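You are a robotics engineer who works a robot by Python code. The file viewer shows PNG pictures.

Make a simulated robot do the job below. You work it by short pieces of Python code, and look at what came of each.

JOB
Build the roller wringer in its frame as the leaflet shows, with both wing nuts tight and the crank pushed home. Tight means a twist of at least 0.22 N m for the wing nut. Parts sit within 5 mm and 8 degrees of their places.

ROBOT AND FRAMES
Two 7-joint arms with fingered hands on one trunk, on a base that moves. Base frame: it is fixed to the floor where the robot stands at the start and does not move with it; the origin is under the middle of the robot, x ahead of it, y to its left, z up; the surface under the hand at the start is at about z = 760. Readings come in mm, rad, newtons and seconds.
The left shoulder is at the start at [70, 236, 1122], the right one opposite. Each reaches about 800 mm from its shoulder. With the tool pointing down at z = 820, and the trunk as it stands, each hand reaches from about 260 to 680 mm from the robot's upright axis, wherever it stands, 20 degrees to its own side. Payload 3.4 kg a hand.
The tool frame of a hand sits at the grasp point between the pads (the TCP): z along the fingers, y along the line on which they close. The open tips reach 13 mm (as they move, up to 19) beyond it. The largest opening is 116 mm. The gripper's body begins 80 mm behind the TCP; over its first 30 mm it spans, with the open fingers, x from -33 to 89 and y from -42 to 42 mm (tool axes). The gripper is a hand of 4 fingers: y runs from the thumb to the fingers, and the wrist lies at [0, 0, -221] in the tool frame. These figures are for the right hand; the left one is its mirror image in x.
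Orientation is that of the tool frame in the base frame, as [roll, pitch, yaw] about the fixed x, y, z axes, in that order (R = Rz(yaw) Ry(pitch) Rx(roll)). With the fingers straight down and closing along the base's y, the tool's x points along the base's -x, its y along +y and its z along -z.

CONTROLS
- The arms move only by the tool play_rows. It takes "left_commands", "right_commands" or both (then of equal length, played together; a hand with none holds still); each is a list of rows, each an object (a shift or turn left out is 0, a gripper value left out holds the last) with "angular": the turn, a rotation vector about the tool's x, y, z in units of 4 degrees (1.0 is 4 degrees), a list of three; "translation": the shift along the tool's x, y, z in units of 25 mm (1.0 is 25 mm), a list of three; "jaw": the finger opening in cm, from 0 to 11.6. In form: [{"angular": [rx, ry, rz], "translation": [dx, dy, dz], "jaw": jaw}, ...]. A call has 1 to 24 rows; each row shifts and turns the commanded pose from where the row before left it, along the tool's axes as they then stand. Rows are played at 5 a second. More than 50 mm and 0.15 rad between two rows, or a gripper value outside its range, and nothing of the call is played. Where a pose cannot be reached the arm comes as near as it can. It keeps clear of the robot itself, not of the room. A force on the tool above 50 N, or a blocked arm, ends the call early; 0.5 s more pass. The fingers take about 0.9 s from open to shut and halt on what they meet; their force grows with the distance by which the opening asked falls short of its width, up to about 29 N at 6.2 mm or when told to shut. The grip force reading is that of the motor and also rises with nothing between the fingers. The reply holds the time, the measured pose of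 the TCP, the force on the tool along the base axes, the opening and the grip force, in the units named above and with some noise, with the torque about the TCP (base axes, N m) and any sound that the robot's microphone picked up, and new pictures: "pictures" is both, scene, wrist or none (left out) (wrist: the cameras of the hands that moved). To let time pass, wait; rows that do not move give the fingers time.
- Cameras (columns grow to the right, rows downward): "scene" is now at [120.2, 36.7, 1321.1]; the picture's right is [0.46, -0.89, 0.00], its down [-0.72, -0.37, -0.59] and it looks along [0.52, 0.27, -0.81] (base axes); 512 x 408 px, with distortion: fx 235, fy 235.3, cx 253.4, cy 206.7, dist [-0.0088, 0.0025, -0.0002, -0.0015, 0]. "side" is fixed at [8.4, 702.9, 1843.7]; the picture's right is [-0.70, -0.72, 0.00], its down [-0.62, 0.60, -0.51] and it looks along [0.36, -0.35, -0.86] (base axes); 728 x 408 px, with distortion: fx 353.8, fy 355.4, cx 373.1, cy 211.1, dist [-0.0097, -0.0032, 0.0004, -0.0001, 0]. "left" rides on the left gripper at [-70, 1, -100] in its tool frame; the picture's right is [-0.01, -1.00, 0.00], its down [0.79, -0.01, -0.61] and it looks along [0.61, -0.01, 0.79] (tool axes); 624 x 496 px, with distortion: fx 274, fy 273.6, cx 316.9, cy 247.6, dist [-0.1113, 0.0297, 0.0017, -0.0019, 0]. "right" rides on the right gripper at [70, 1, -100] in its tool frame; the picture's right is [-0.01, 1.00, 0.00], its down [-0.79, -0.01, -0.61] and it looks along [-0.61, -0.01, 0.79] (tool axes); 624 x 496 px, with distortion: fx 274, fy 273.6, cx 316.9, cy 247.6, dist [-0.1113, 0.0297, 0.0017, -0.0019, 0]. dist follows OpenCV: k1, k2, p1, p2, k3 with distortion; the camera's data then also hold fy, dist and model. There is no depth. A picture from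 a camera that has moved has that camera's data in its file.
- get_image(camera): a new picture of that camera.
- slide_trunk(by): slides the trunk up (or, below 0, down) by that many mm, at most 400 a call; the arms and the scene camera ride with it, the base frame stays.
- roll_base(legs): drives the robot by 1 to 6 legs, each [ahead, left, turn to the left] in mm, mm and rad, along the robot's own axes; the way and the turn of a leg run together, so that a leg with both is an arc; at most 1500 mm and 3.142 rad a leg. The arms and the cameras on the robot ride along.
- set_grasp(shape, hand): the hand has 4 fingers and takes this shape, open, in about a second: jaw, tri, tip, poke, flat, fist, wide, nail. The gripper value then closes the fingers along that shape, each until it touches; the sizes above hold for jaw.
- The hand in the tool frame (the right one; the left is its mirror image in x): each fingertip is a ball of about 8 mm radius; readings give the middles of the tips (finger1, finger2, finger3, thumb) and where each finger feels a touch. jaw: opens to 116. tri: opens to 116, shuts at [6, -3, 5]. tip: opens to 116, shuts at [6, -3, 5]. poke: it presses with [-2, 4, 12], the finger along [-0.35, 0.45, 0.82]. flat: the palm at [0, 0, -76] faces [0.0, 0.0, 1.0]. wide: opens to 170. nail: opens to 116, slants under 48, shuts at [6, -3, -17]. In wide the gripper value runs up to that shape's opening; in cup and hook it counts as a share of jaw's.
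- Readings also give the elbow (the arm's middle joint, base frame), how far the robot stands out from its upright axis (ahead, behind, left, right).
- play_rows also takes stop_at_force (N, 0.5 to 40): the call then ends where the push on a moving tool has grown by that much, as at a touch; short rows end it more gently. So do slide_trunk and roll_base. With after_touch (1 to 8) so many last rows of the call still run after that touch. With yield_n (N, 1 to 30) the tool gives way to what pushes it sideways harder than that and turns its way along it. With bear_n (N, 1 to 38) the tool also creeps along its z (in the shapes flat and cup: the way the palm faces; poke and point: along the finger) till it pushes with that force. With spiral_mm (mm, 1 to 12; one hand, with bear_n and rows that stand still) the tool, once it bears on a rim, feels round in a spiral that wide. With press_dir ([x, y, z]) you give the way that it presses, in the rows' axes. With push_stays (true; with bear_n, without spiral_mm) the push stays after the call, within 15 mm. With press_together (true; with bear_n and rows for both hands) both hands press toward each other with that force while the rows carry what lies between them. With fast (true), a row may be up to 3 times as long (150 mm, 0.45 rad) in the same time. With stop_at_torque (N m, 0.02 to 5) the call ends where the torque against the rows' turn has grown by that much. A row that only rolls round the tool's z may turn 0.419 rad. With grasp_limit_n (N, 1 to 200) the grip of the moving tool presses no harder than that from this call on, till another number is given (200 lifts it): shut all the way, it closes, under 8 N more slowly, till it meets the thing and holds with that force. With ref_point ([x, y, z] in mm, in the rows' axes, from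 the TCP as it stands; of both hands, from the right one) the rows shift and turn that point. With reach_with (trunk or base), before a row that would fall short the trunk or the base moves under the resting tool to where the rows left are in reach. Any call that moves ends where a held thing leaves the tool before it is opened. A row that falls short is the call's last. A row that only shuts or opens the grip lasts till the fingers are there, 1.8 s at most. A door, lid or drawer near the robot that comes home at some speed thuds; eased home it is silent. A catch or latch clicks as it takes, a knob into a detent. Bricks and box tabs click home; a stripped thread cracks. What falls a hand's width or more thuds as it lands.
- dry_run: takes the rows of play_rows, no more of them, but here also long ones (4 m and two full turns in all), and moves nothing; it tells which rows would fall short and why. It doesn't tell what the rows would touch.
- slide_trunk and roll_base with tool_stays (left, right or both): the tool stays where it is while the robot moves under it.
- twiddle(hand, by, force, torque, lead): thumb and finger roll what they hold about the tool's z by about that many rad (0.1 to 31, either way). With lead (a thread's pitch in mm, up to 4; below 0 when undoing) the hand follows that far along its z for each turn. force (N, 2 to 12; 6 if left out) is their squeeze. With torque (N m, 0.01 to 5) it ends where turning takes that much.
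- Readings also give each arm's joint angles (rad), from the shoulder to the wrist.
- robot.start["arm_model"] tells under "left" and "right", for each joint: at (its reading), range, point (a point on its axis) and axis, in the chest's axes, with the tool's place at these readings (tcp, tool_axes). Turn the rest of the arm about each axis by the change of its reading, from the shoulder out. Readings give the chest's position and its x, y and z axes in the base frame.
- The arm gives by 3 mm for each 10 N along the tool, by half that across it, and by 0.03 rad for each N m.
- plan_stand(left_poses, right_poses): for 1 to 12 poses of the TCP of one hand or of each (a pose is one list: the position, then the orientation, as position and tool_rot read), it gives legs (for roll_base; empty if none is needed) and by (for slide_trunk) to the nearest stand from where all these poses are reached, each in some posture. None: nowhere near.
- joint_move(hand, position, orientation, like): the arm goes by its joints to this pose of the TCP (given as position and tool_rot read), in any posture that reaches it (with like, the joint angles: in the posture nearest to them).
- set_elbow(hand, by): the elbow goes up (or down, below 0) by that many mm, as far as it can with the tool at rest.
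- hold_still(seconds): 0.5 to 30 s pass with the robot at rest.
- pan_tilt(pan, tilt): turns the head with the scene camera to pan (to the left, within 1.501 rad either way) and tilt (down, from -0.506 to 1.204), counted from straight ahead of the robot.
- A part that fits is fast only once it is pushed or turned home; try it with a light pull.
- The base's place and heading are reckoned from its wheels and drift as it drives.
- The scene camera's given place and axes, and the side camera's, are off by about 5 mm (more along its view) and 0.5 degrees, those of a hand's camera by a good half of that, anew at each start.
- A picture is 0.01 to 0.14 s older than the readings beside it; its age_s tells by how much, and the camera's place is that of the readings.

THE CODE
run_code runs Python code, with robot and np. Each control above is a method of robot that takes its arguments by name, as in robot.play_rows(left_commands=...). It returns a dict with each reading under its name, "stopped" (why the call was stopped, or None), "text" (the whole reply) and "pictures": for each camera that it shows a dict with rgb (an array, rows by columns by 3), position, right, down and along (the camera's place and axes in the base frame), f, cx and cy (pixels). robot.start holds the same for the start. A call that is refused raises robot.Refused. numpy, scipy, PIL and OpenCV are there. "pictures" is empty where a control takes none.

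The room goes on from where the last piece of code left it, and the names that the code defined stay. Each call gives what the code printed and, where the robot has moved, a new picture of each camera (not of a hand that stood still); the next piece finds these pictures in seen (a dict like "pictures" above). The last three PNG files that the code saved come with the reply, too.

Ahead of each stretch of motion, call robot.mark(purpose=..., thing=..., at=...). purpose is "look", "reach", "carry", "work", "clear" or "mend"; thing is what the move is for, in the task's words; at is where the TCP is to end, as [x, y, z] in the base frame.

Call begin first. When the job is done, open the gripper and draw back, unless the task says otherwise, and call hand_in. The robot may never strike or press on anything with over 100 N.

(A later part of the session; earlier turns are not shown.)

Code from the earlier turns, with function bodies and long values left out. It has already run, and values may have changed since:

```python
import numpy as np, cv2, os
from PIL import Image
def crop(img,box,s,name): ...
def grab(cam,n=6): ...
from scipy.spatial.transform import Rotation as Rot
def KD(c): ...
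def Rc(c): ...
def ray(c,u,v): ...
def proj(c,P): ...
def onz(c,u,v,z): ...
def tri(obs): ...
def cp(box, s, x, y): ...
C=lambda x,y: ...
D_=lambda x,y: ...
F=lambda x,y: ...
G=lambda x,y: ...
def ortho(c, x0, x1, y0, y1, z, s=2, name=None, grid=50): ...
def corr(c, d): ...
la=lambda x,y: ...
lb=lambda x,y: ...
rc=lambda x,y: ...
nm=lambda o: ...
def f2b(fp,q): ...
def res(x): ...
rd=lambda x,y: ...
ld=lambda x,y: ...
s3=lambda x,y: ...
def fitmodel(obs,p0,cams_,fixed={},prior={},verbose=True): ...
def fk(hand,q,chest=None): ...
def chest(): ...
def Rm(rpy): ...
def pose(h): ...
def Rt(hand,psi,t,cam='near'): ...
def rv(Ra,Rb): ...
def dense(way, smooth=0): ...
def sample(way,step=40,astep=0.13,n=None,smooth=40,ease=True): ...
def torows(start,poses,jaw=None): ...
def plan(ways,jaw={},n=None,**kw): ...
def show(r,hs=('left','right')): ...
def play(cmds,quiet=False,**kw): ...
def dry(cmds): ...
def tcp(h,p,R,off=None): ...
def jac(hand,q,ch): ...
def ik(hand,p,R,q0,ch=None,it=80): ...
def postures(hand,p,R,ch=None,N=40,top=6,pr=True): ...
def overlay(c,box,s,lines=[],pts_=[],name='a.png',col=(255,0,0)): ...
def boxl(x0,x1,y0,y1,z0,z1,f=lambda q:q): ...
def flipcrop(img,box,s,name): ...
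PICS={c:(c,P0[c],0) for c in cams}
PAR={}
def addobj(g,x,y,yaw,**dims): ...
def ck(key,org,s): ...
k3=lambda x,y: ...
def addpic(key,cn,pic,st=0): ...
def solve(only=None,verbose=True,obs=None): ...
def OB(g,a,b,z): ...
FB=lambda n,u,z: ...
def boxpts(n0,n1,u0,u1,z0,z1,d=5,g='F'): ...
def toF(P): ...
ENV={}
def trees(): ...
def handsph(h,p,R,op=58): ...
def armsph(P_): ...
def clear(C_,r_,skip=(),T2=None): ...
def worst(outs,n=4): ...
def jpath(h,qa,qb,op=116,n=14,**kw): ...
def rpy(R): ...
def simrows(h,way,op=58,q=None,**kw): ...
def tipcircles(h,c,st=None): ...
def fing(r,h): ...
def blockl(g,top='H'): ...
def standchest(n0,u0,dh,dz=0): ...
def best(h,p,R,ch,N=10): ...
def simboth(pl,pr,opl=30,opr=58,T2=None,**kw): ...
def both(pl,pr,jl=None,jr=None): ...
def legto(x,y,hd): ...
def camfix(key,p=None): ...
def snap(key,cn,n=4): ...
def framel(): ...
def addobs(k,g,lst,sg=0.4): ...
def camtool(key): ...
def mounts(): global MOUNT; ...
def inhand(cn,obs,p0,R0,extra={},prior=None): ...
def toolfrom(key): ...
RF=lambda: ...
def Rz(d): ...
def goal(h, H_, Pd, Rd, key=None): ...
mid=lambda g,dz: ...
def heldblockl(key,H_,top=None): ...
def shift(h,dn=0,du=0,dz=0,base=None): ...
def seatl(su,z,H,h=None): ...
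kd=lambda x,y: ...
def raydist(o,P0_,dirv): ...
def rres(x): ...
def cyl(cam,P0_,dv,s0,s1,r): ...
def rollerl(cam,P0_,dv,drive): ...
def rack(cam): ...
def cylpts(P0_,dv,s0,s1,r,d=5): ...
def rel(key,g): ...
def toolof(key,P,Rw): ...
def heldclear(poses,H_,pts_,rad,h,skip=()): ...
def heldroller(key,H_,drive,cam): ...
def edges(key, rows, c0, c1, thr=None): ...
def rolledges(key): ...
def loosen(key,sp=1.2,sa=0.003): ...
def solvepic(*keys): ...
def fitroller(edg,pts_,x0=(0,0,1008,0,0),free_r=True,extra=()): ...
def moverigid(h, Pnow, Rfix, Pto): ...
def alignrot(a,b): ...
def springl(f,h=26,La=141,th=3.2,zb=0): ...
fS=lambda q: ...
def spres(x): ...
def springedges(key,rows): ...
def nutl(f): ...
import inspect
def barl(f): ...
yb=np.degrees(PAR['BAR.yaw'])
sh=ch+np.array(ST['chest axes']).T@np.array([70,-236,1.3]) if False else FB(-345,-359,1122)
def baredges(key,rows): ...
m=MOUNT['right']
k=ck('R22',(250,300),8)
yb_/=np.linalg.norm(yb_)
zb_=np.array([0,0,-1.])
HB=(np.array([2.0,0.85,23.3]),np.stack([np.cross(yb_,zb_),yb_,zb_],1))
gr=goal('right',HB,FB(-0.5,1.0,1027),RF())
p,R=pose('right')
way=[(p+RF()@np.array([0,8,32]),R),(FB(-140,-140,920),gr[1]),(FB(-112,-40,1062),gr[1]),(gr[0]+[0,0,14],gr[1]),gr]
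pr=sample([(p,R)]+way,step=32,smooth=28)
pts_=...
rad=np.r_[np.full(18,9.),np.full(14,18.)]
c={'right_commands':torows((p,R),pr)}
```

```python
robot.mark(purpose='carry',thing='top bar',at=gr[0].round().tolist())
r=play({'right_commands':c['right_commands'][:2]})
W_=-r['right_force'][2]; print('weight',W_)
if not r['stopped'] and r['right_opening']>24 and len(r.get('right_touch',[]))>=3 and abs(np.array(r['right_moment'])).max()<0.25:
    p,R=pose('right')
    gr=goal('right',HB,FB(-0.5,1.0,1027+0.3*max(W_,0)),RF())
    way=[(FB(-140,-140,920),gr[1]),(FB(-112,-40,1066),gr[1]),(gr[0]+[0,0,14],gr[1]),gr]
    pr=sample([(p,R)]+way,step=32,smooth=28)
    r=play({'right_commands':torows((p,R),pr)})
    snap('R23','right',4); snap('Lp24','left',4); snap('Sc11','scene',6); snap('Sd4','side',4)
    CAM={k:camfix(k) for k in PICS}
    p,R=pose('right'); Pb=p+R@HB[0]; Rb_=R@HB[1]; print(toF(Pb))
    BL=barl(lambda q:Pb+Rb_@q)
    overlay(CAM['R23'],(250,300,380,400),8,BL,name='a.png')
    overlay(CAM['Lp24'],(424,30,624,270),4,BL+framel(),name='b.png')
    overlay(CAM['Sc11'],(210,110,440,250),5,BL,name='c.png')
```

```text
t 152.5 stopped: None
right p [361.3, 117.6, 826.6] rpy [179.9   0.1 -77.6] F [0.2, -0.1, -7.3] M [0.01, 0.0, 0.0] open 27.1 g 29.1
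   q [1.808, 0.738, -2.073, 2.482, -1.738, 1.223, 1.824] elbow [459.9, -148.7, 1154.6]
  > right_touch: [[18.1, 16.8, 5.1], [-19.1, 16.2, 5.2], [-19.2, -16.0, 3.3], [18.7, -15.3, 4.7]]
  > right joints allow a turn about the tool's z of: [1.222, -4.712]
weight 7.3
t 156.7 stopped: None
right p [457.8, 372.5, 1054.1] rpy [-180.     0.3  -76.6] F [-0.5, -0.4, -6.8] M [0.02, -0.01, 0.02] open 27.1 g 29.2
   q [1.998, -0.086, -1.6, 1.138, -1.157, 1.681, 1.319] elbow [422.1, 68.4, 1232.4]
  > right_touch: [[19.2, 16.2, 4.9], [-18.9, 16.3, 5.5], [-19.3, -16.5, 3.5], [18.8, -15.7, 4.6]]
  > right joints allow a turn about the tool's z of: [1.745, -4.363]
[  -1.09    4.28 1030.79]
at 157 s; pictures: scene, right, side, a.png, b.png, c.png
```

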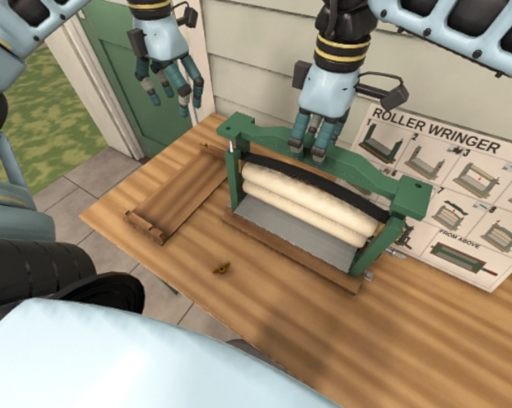

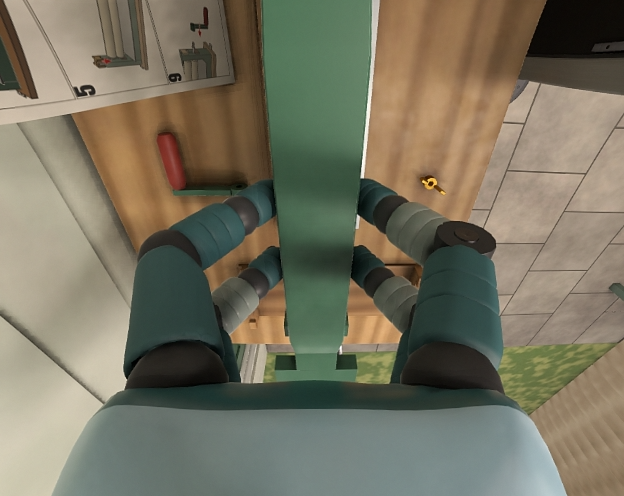

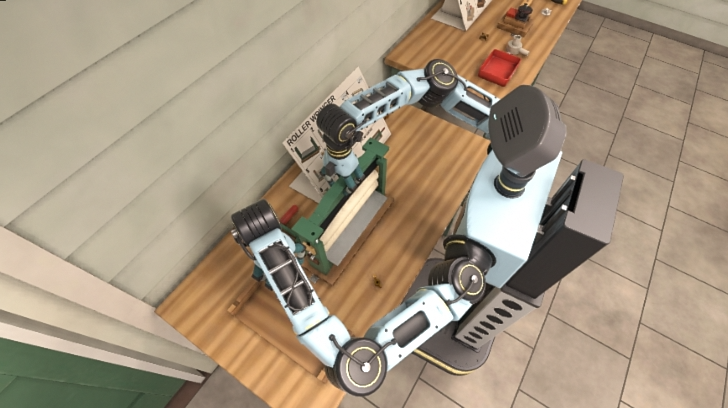

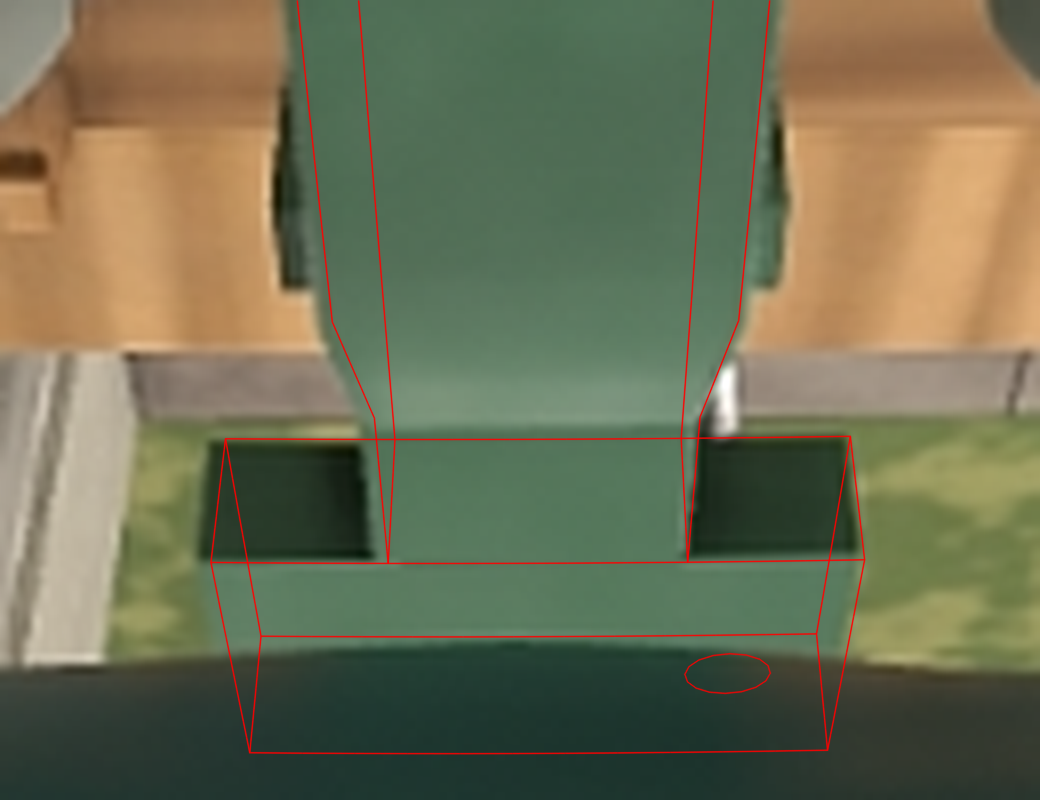

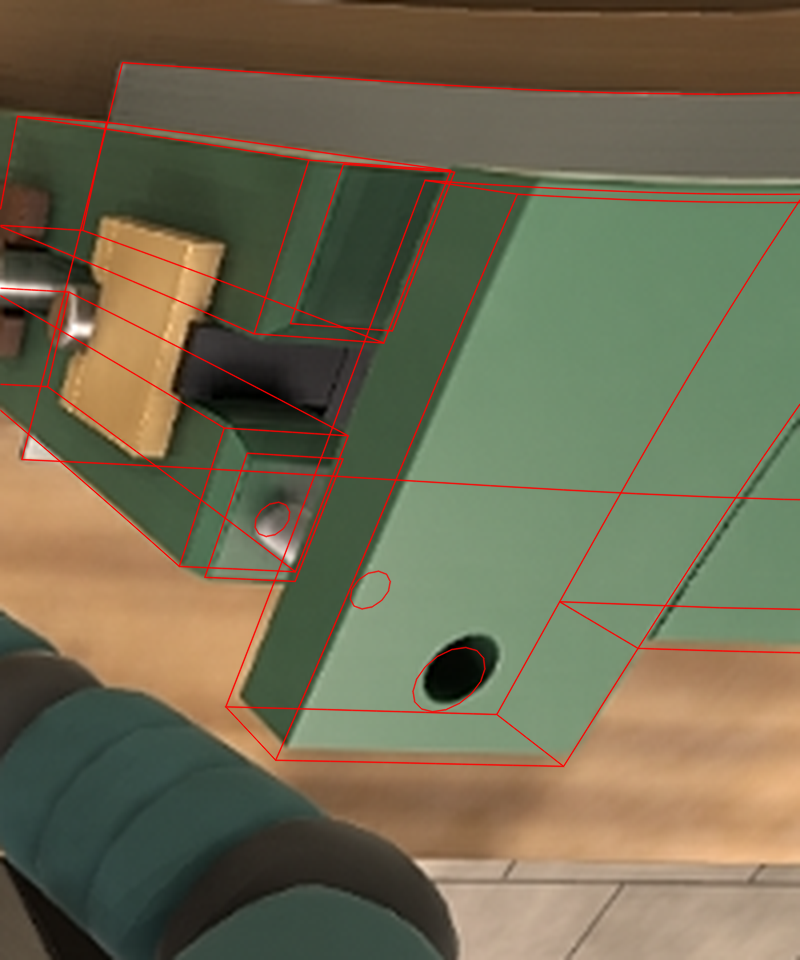

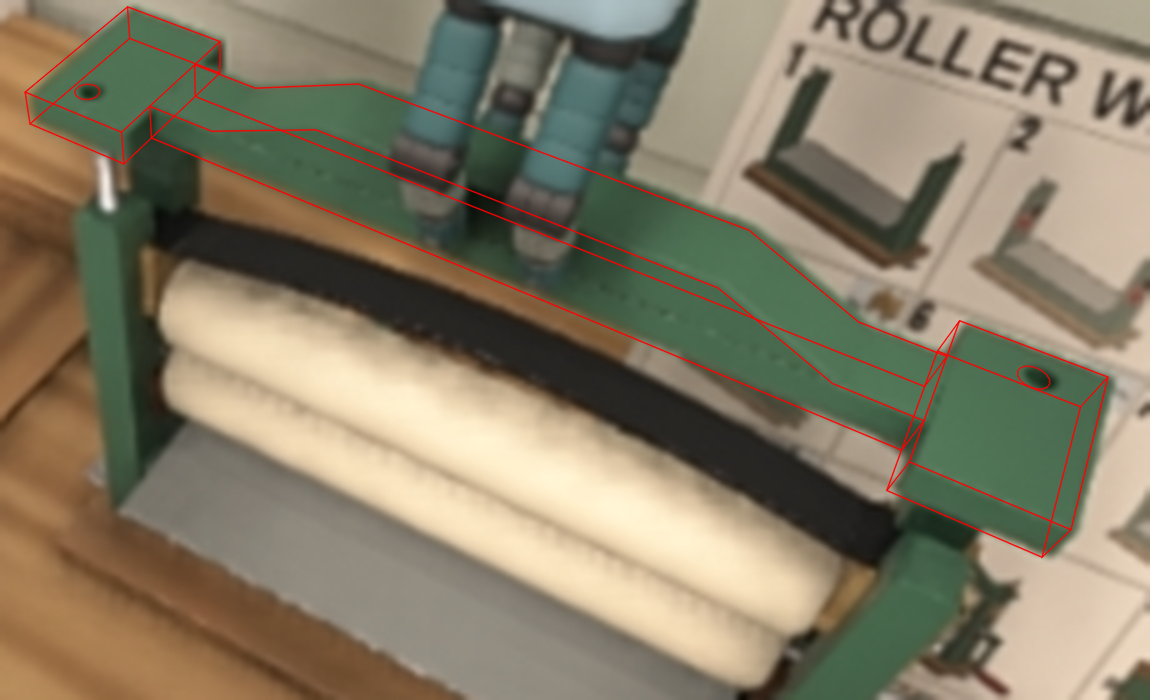

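```python
def reg(k1,k2,box):
    x0,y0,x1,y1=box
    a=cv2.cvtColor(PICS[k1][1]['rgb'],cv2.COLOR_RGB2GRAY).astype(np.float32); b=cv2.cvtColor(PICS[k2][1]['rgb'],cv2.COLOR_RGB2GRAY).astype(np.float32)
    M=np.array([[1,0,x0],[0,1,y0]],np.float32)
    cc,M=cv2.findTransformECC(a[y0:y1,x0:x1],b,M,cv2.MOTION_TRANSLATION,(3,200,1e-6),None,1)
    return np.array([M[0,2]-x0,M[1,2]-y0]),cc
print('left',reg('Lp23','Lp24',(428,75,490,160)),reg('Lp23','Lp24',(462,135,492,180)),reg('Lp21','Lp24',(428,75,490,160)))
for bx in [(215,150,245,215),(345,220,400,280),(120,200,180,250),(440,120,505,150)]:
    print('scene',reg('Sc10','Sc11',bx))
def pair(k1,k2,box,s,name):
    x0,y0,x1,y1=box
    ims=[np.array(Image.fromarray(PICS[k][1]['rgb'][y0:y1,x0:x1]).resize(((x1-x0)*s,(y1-y0)*s),Image.LANCZOS)) for k in(k1,k2)]
    Image.fromarray(np.concatenate(ims,1)).save(name)
pair('Lp23','Lp24',(475,140,575,225),7,'a.png')
pair('Sc10','Sc11',(212,108,258,160),14,'b.png')
pair('Sc10','Sc11',(384,170,436,226),13,'c.png')
```

```text
left (array([0.46, 0.6 ], dtype=float32), 0.9875220558130136) (array([0.44, 0.71], dtype=float32), 0.9663810103467323) (array([-0.16, -0.07], dtype=float32), 0.936015616058781)
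scene (array([0.14, 0.06], dtype=float32), 0.9908392558443166)
scene (array([0.49, 0.68], dtype=float32), 0.9830079332449442)
scene (array([-0.13,  0.19], dtype=float32), 0.9961613119183372)
scene (array([0.9 , 0.24], dtype=float32), 0.9768092595596507)
at 157 s; pictures: a.png, b.png, c.png
```

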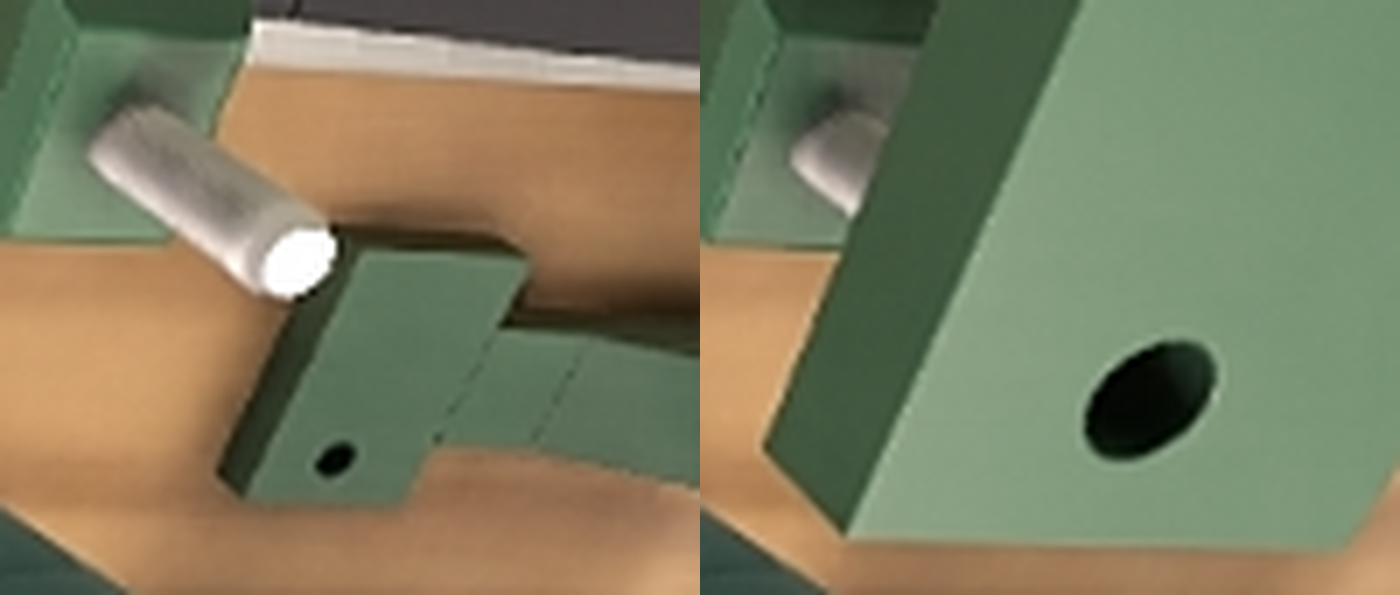

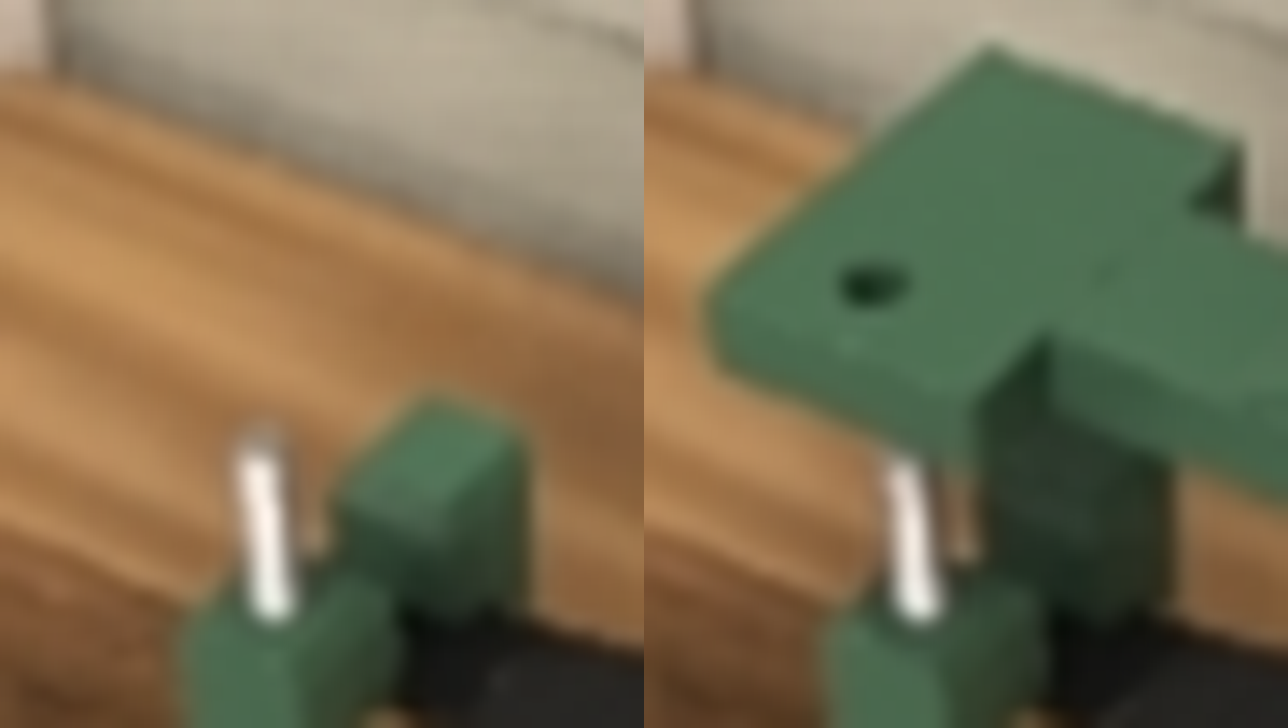

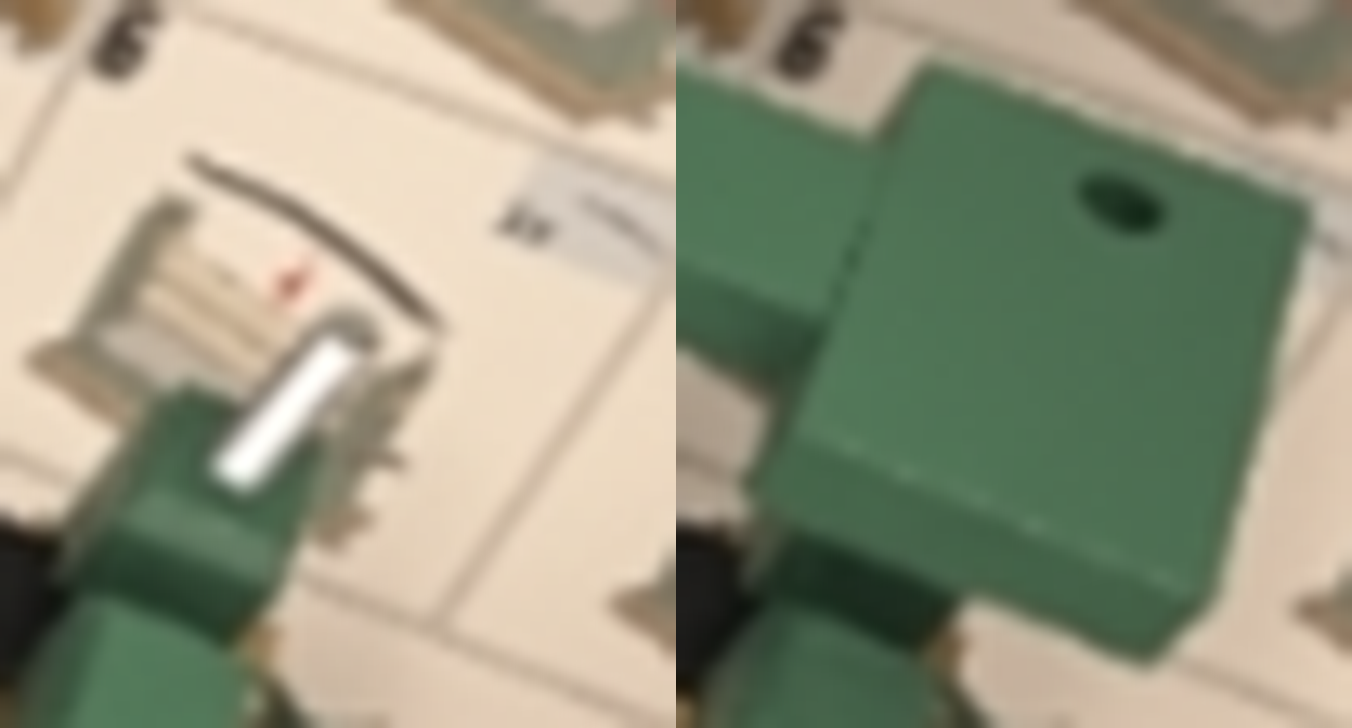

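```python
px=lambda org,s,x,y: np.array(cp(org,s,x,y),float)
SLt=FB(-PAR['ns'],PAR['U'],PAR['zst']); SRt=FB(PAR['ns'],-PAR['U'],PAR['zst'])
sL=px((475,140),7,299,262)+[0.5,0.65]; hL=px((475,140),7,450,400)
sLs=px((212,108),14,260,436)+[0.14,0.06]; hLs=px((212,108),14,230,285)
sRs=px((384,170),13,352,326)+[0.5,0.5]; hRs=px((384,170),13,446,203)
cL,cS=CAM['Lp24'],CAM['Sc11']
dL=proj(cL,SLt)-sL; dLs=proj(cS,SLt)-sLs; dRs=proj(cS,SRt)-sRs; print(dL,dLs,dRs)
M=RF().T@Rb_; print('yaw,pitch,roll',np.degrees(M[1,0]),np.degrees(M[2,1]),np.degrees(M[2,0]))
zL=Pb[2]+14.2+M[2,1]*164.7; zR=Pb[2]+14.2-M[2,1]*164.7; print(zL,zR)
for dz in(-2,-1,0,1,2):
    print(dz,toF(onz(cL,*(hL+dL).ravel(),zL+dz))-toF(SLt),toF(onz(cS,*(hLs+dLs).ravel(),zL+dz))-toF(SLt),toF(onz(cS,*(hRs+dRs).ravel(),zR+dz))-toF(SRt))
```

```text
[-1.73 -0.59] [0.01 0.68] [-0.23  0.42]
yaw,pitch,roll 0.06126595305101862 0.28638205710666004 -0.024484652658617125
1045.8138610907984 1044.1674178376895
-2 [-0.29  2.42 23.48] [ 0.27  3.15 23.48] [ 1.56  1.55 21.83]
-1 [ 0.21  3.37 24.48] [-0.82  2.25 24.48] [ 0.32  1.87 22.83]
0 [ 0.7   4.33 25.48] [-1.91  1.34 25.48] [-0.92  2.18 23.83]
1 [ 1.19  5.29 26.48] [-3.    0.44 26.48] [-2.16  2.5  24.83]
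2 [ 1.68  6.25 27.48] [-4.09 -0.46 27.48] [-3.4   2.81 25.83]
at 157 s; pictures: none, as the robot has not moved
```

```python
E_=[]
for r_,a,b in baredges('R23',[100,130,160,235,300]):
    A=onz(m,a,r_,-10.3); B=onz(m,b,r_,-10.3)
    print(r_,round(a,1),round(b,1),((A+B)/2).round(2),round(B[1]-A[1],2))
k=ck('R23',(250,300),8)
for xy,z in [((198,560),9),((859,553),9),((209,442),23.3),((850,437),23.3)]:
    print(onz(m,*k(*xy)[1:],z))
print(reg('Sd3','Sd4',(320,200,395,280)))
pair('Sd3','Sd4',(355,130,400,175),15,'a.png')
pair('Sd3','Sd4',(285,215,335,265),14,'b.png')
crop(PICS['R23'][1]['rgb'],(240,0,400,240),4,'c.png')
```

```text
100 266.0 367.9 [ 59.19   1.67 -10.3 ] 31.75
130 268.7 365.0 [ 49.94   1.56 -10.3 ] 31.65
160 271.2 362.3 [ 39.7    1.47 -10.3 ] 31.74
235 278.3 354.2 [  7.87   1.03 -10.3 ] 31.42
300 285.0 347.4 [-31.84   0.74 -10.3 ] 31.42
[-136.66  -33.74    9.  ]
[-136.02   32.83    9.  ]
[-138.23  -34.36   23.3 ]
[-137.97   33.59   23.3 ]
(array([1.86, 2.11], dtype=float32), 0.8755087203783302)
at 157 s; pictures: a.png, b.png, c.png
```

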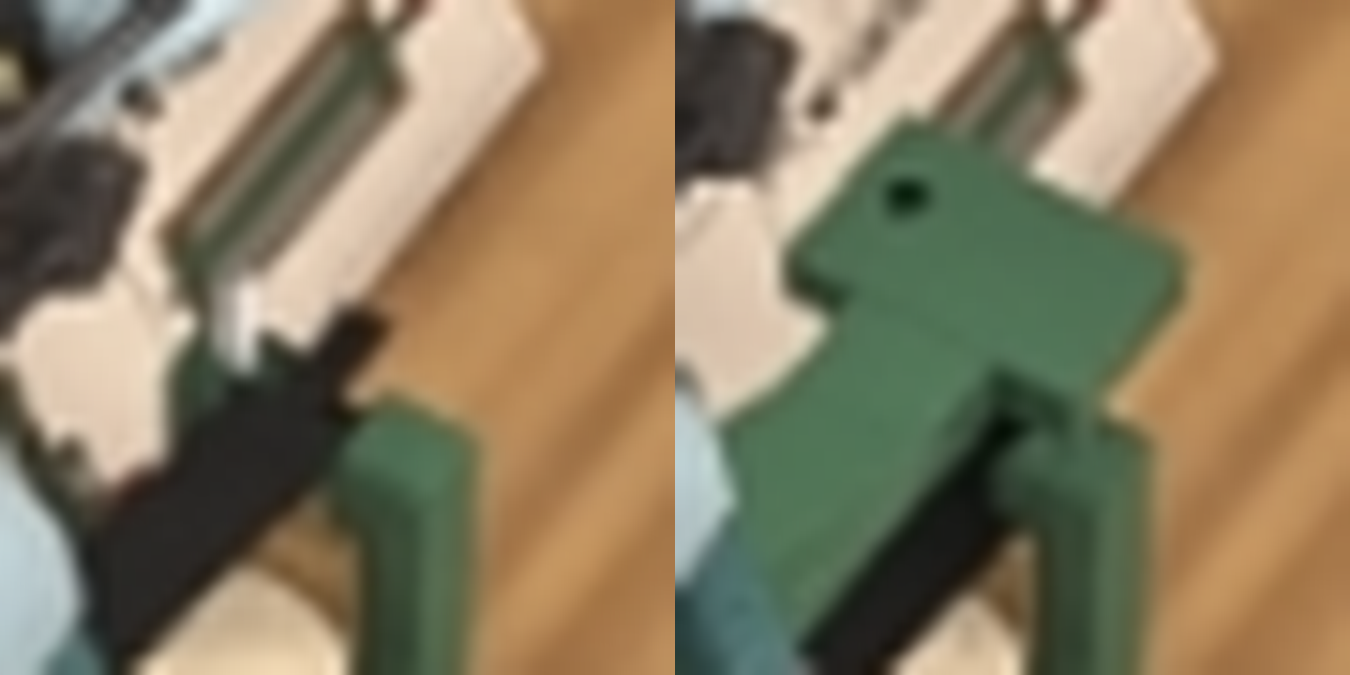

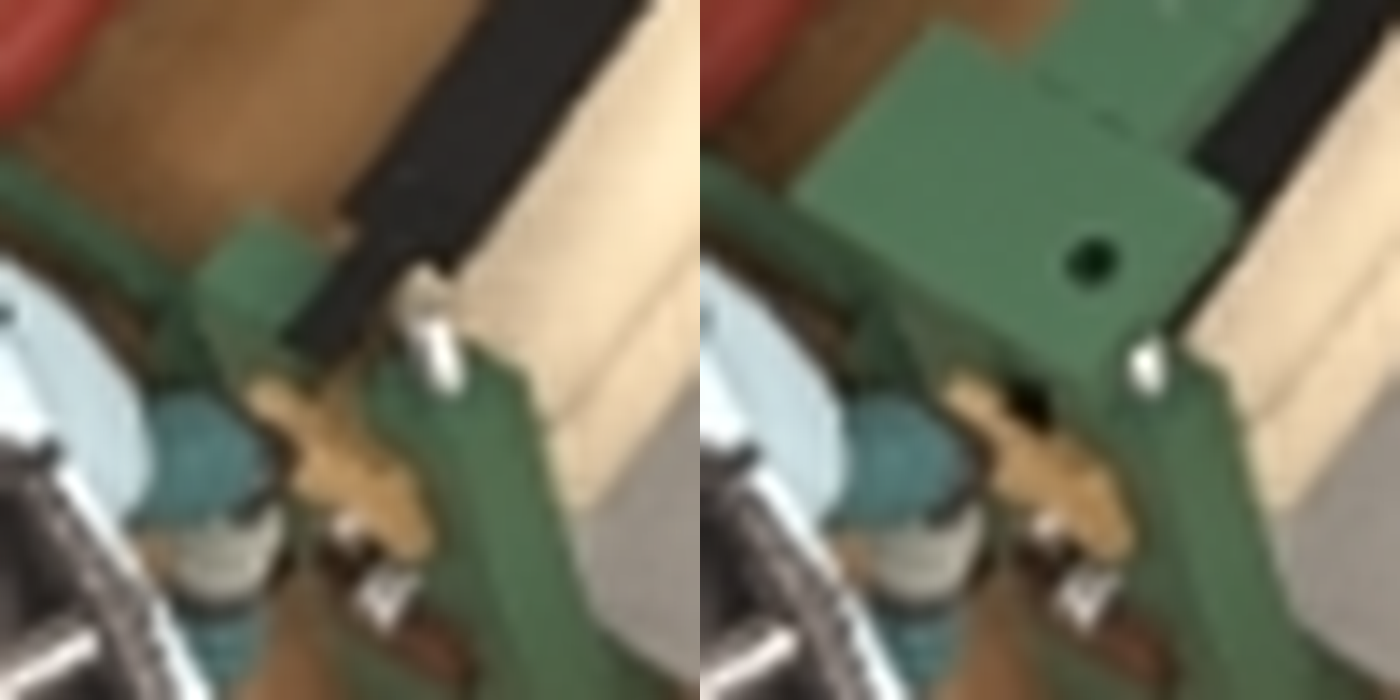

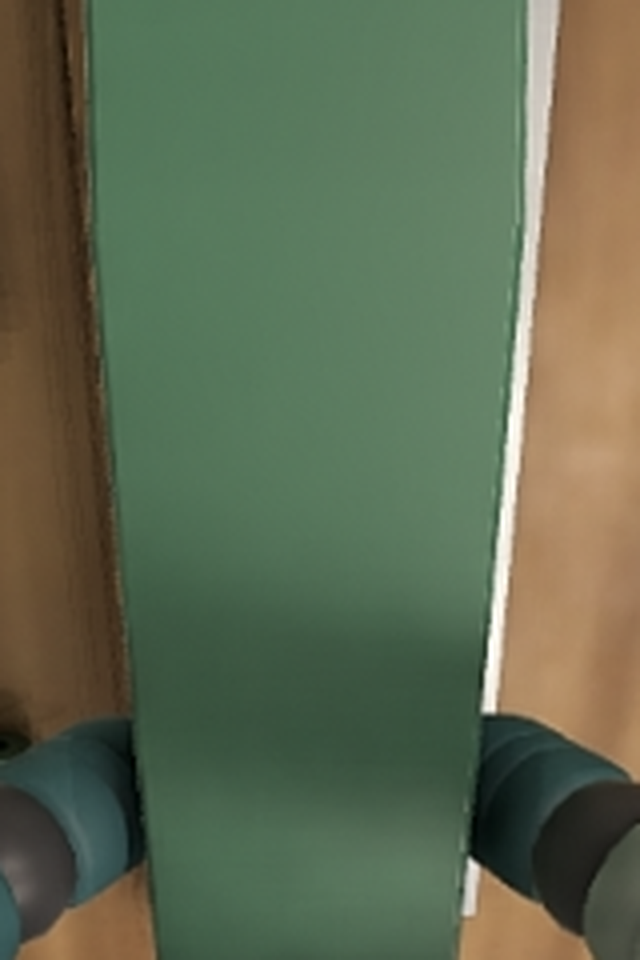

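```python
cD=CAM['Sd4']
sRd=px((355,130),15,236,282); hRd=px((355,130),15,232,196); sLd=px((285,215),14,422,294); hLd=px((285,215),14,392,260)
dRd=proj(cD,SRt)-sRd; dLd=proj(cD,SLt)-sLd; print(dRd,dLd)
for dz in(-2,-1,0,1,2):
    print(dz,toF(onz(cD,*(hLd+dLd).ravel(),zL+dz))-toF(SLt),toF(onz(cD,*(hRd+dRd).ravel(),zR+dz))-toF(SRt), toF(onz(cD,*(hRd+dLd).ravel(),zR+dz))-toF(SRt))
P_,e=tri([(cS,*(hRs+dRs)),(cD,*(hRd+dRd))]); print(toF(P_)-toF(SRt),e)
P_,e=tri([(cS,*(hLs+dLs)),(cL,*(hL+dL)),(cD,*(hLd+dLd))]); print(toF(P_)-toF(SLt),e)
print(toF(cS['position']),toF(cL['position']))
# spring lay in the slots: how did its edges compare with this camera?
overlay(CAM['Sc10'],(384,170,436,226),14,framel(),name='a.png')
overlay(CAM['Sd3'],(355,130,400,175),15,framel(),name='b.png')
```

```text
[ 0.46 -1.07] [0.25 1.18]
-2 [-1.08  5.01 23.48] [ 2.45 -2.35 21.83] [-1.78  5.3  21.83]
-1 [-1.51  5.33 24.48] [ 1.97 -1.61 22.83] [-2.26  6.03 22.83]
0 [-1.94  5.65 25.48] [ 1.49 -0.87 23.83] [-2.73  6.76 23.83]
1 [-2.36  5.97 26.48] [ 1.01 -0.13 24.83] [-3.21  7.49 24.83]
2 [-2.79  6.29 27.48] [ 0.52  0.61 25.83] [-3.69  8.22 25.83]
[ 0.31  1.06 24.22] [[1.1, -0.4], [-0.0, 0.5]]
[-0.19  3.62 23.44] [[-0.3, 0.1], [-2.0, -0.3], [0.1, -0.6]]
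[-316.13  -77.37 1315.14] [  38.45  282.88 1164.58]
at 157 s; pictures: a.png, b.png
```

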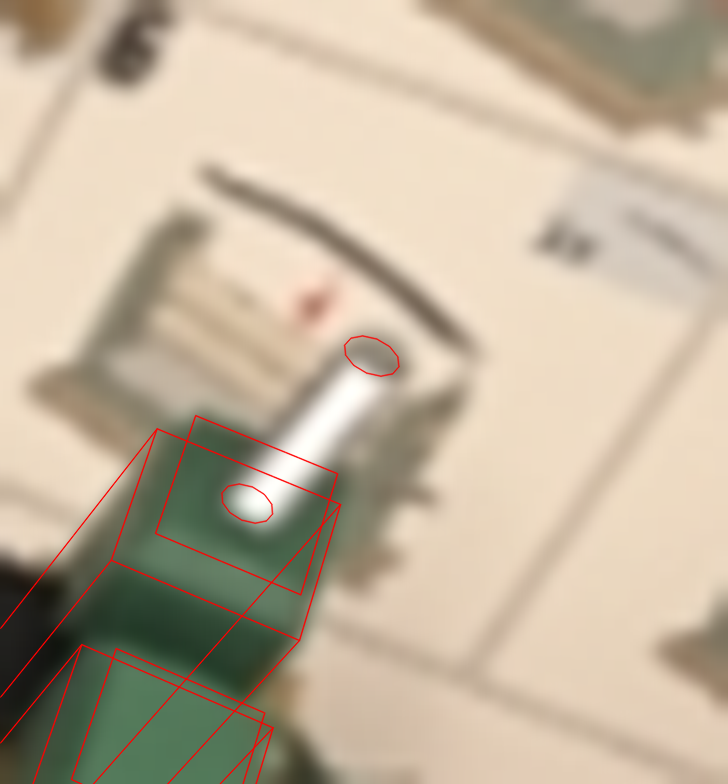

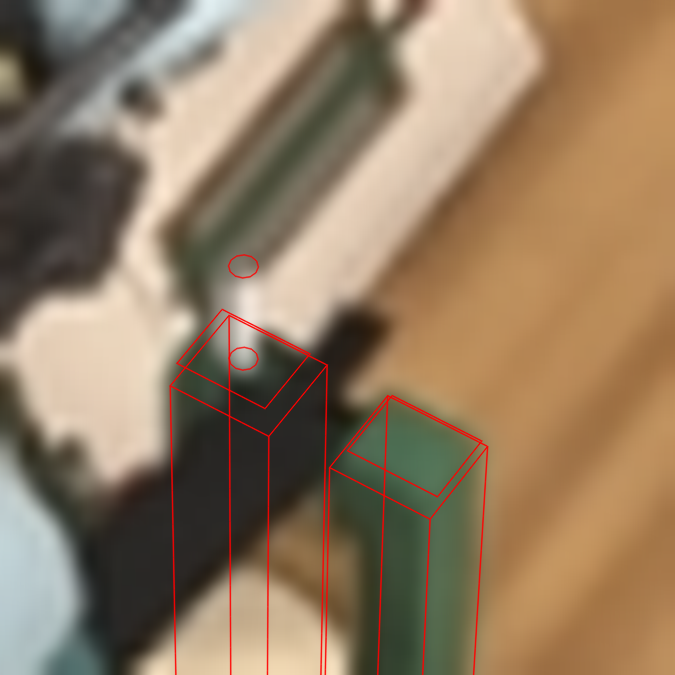

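```python
p,R=pose('right'); Pb=p+R@HB[0]
Rfix=Rot.from_rotvec(np.array([0,0,0.0024])+RF()@np.array([np.radians(-0.35),0,0])).as_matrix()
g0=moverigid('right',Pb,Rfix,Pb+RF()@np.array([0.5,-2.8,-4]))
w=[g0,(g0[0]+[0,0,-3],g0[1]),(g0[0]+[0,0,-6],g0[1]),(g0[0]+[0,0,-9],g0[1]),(g0[0]+[0,0,-13],g0[1])]
r=play({'right_commands':torows((p,R),w)},stop_at_force=2.5)
p,R=pose('right'); Pb=p+R@HB[0]; Rb_=R@HB[1]; print(toF(Pb),'F',RF().T@np.array(r['right_force']),'M',RF().T@np.array(r['right_moment']))
snap('R24','right',3); snap('Lp25','left',4); snap('Sc12','scene',5)
CAM={k:camfix(k) for k in PICS}
BL=barl(lambda q:Pb+Rb_@q)
overlay(CAM['Lp25'],(424,30,624,270),4,BL,name='b.png')
overlay(CAM['Sc12'],(210,110,440,250),5,[],name='c.png')
```

```text
t 158.3 stopped: None
right p [459.1, 368.5, 1035.8] rpy [-179.9   -0.3  -76.5] F [0.3, 0.0, -7.9] M [0.01, 0.02, -0.01] open 27.1 g 29.1
   q [1.974, -0.065, -1.623, 1.189, -1.175, 1.649, 1.337] elbow [430.3, 61.1, 1224.5]
  > right_touch: [[18.7, 16.6, 4.7], [-18.7, 16.1, 5.0], [-18.7, -15.5, 3.7], [19.0, -16.0, 4.1]]
  > right joints allow a turn about the tool's z of: [1.745, -4.363]
[  -0.68   -0.14 1012.51] F [ 0.29 -0.07 -7.9 ] M [ 0.01  0.02 -0.01]
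at 158 s; pictures: scene, right, side, b.png, c.png
```

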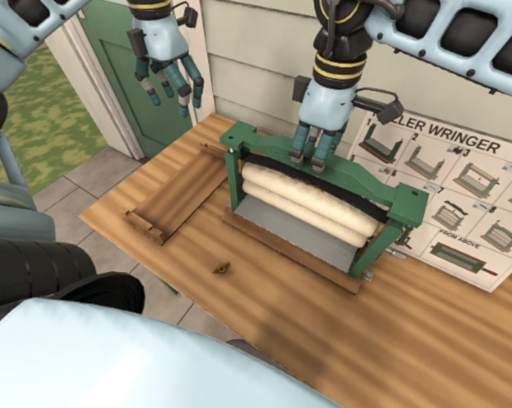

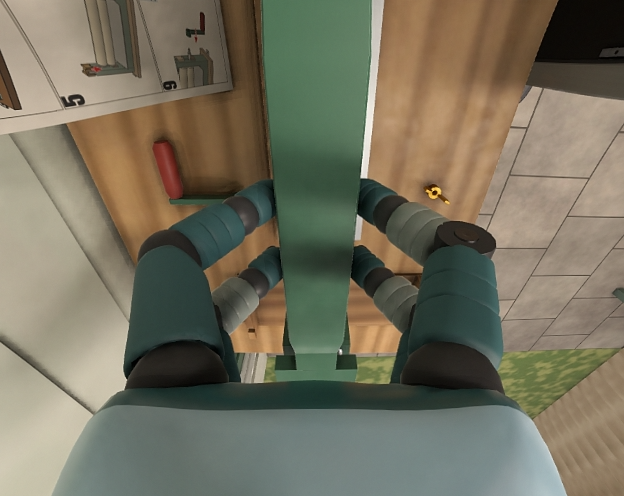

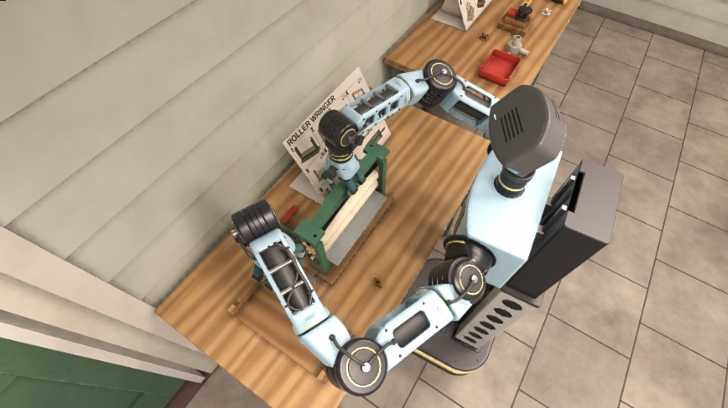

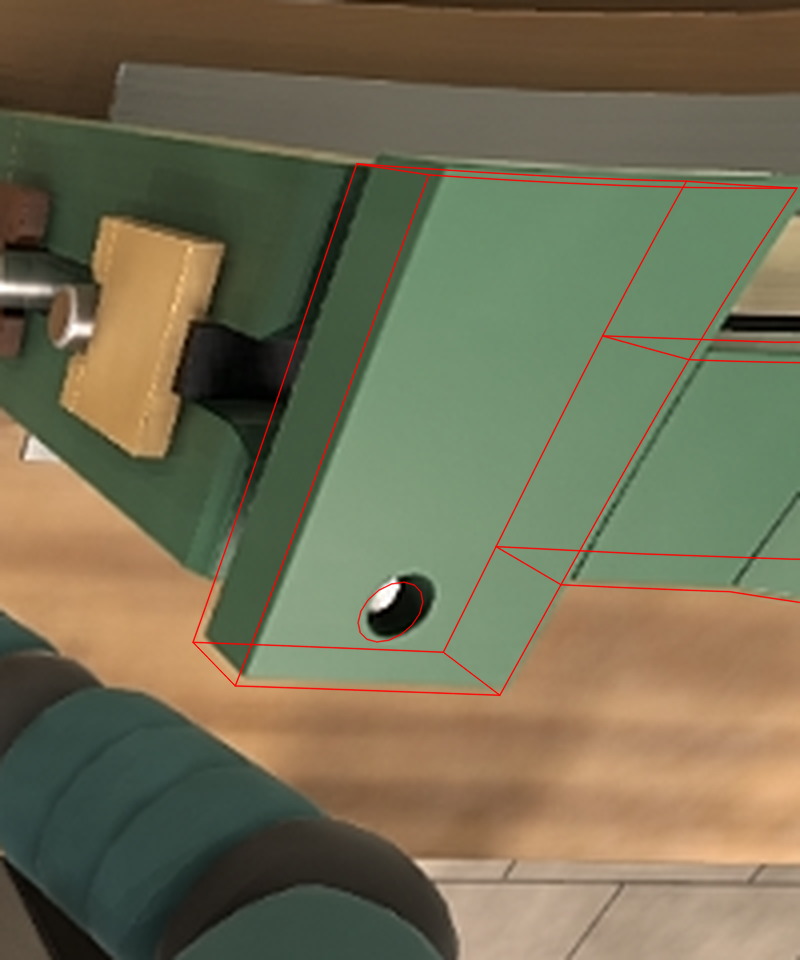

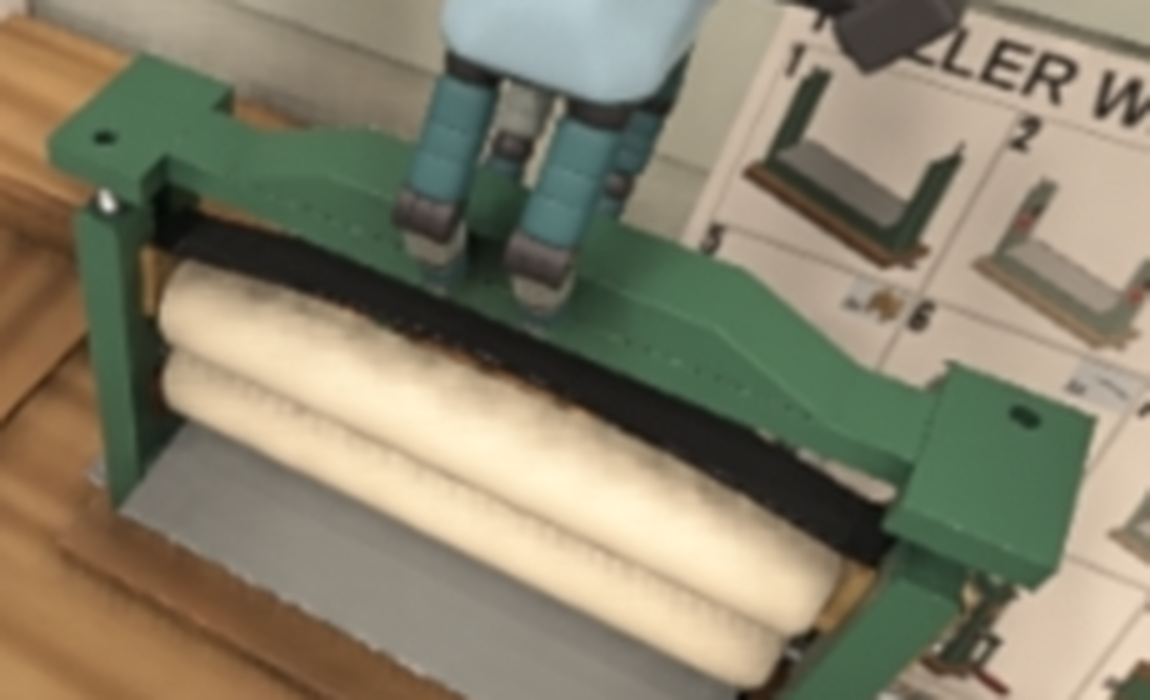

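```python
p,R=pose('right'); Pb=p+R@HB[0]
Rfix=Rot.from_rotvec(RF()@np.array([np.radians(0.2),0,0])).as_matrix()
g0=moverigid('right',Pb,Rfix,Pb+RF()@np.array([0.0,0.3,-9]))
w=[g0,(g0[0]+[0,0,-8],g0[1]),(g0[0]+[0,0,-11],g0[1]),(g0[0]+[0,0,-13],g0[1]),(g0[0]+[0,0,-15],g0[1]),(g0[0]+[0,0,-17],g0[1])]
r=play({'right_commands':torows((p,R),w)},stop_at_force=7)
p,R=pose('right'); Pb=p+R@HB[0]; Rb_=R@HB[1]; print(toF(Pb),'F',RF().T@np.array(r['right_force']),'M',RF().T@np.array(r['right_moment']))
snap('R25','right',3); snap('Lp26','left',4); snap('Sc13','scene',5)
CAM={k:camfix(k) for k in PICS}
BL=barl(lambda q:FB(q[0],q[1],PAR['zt']+q[2]))
overlay(CAM['Lp26'],(424,30,624,270),4,BL,name='b.png')
overlay(CAM['Sc13'],(210,110,440,250),5,BL,name='c.png')
```

```text
t 160.4 stopped: stopped in row 6 (right hand): the force on the tool changed by as much as was asked; the commanded pose now lies on the row's line, as far along as the tool got
right p [460.1, 366.3, 1016.3] rpy [-180.    -0.2  -76.6] F [-1.6, 1.3, -6.1] M [0.09, 0.07, -0.01] open 27.4 g 28.9
   q [1.943, -0.052, -1.644, 1.225, -1.194, 1.611, 1.351] elbow [434.3, 61.9, 1216.2]
  > right_touch: [[19.0, 16.1, 3.3], [-18.8, 16.1, 3.7], [-19.4, -15.8, 3.8], [18.9, -15.5, 4.2]]
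  > right joints allow a turn about the tool's z of: [1.745, -4.363]
  > stopped in row 6 (right hand): the force on the tool changed by as much as was asked; the commanded pose now lies on the row's line, as far along as the tool got
[ -0.23  -2.49 993.01] F [-1.26  1.63 -6.1 ] M [ 0.1   0.05 -0.01]
at 160 s; pictures: scene, right, side, b.png, c.png
```

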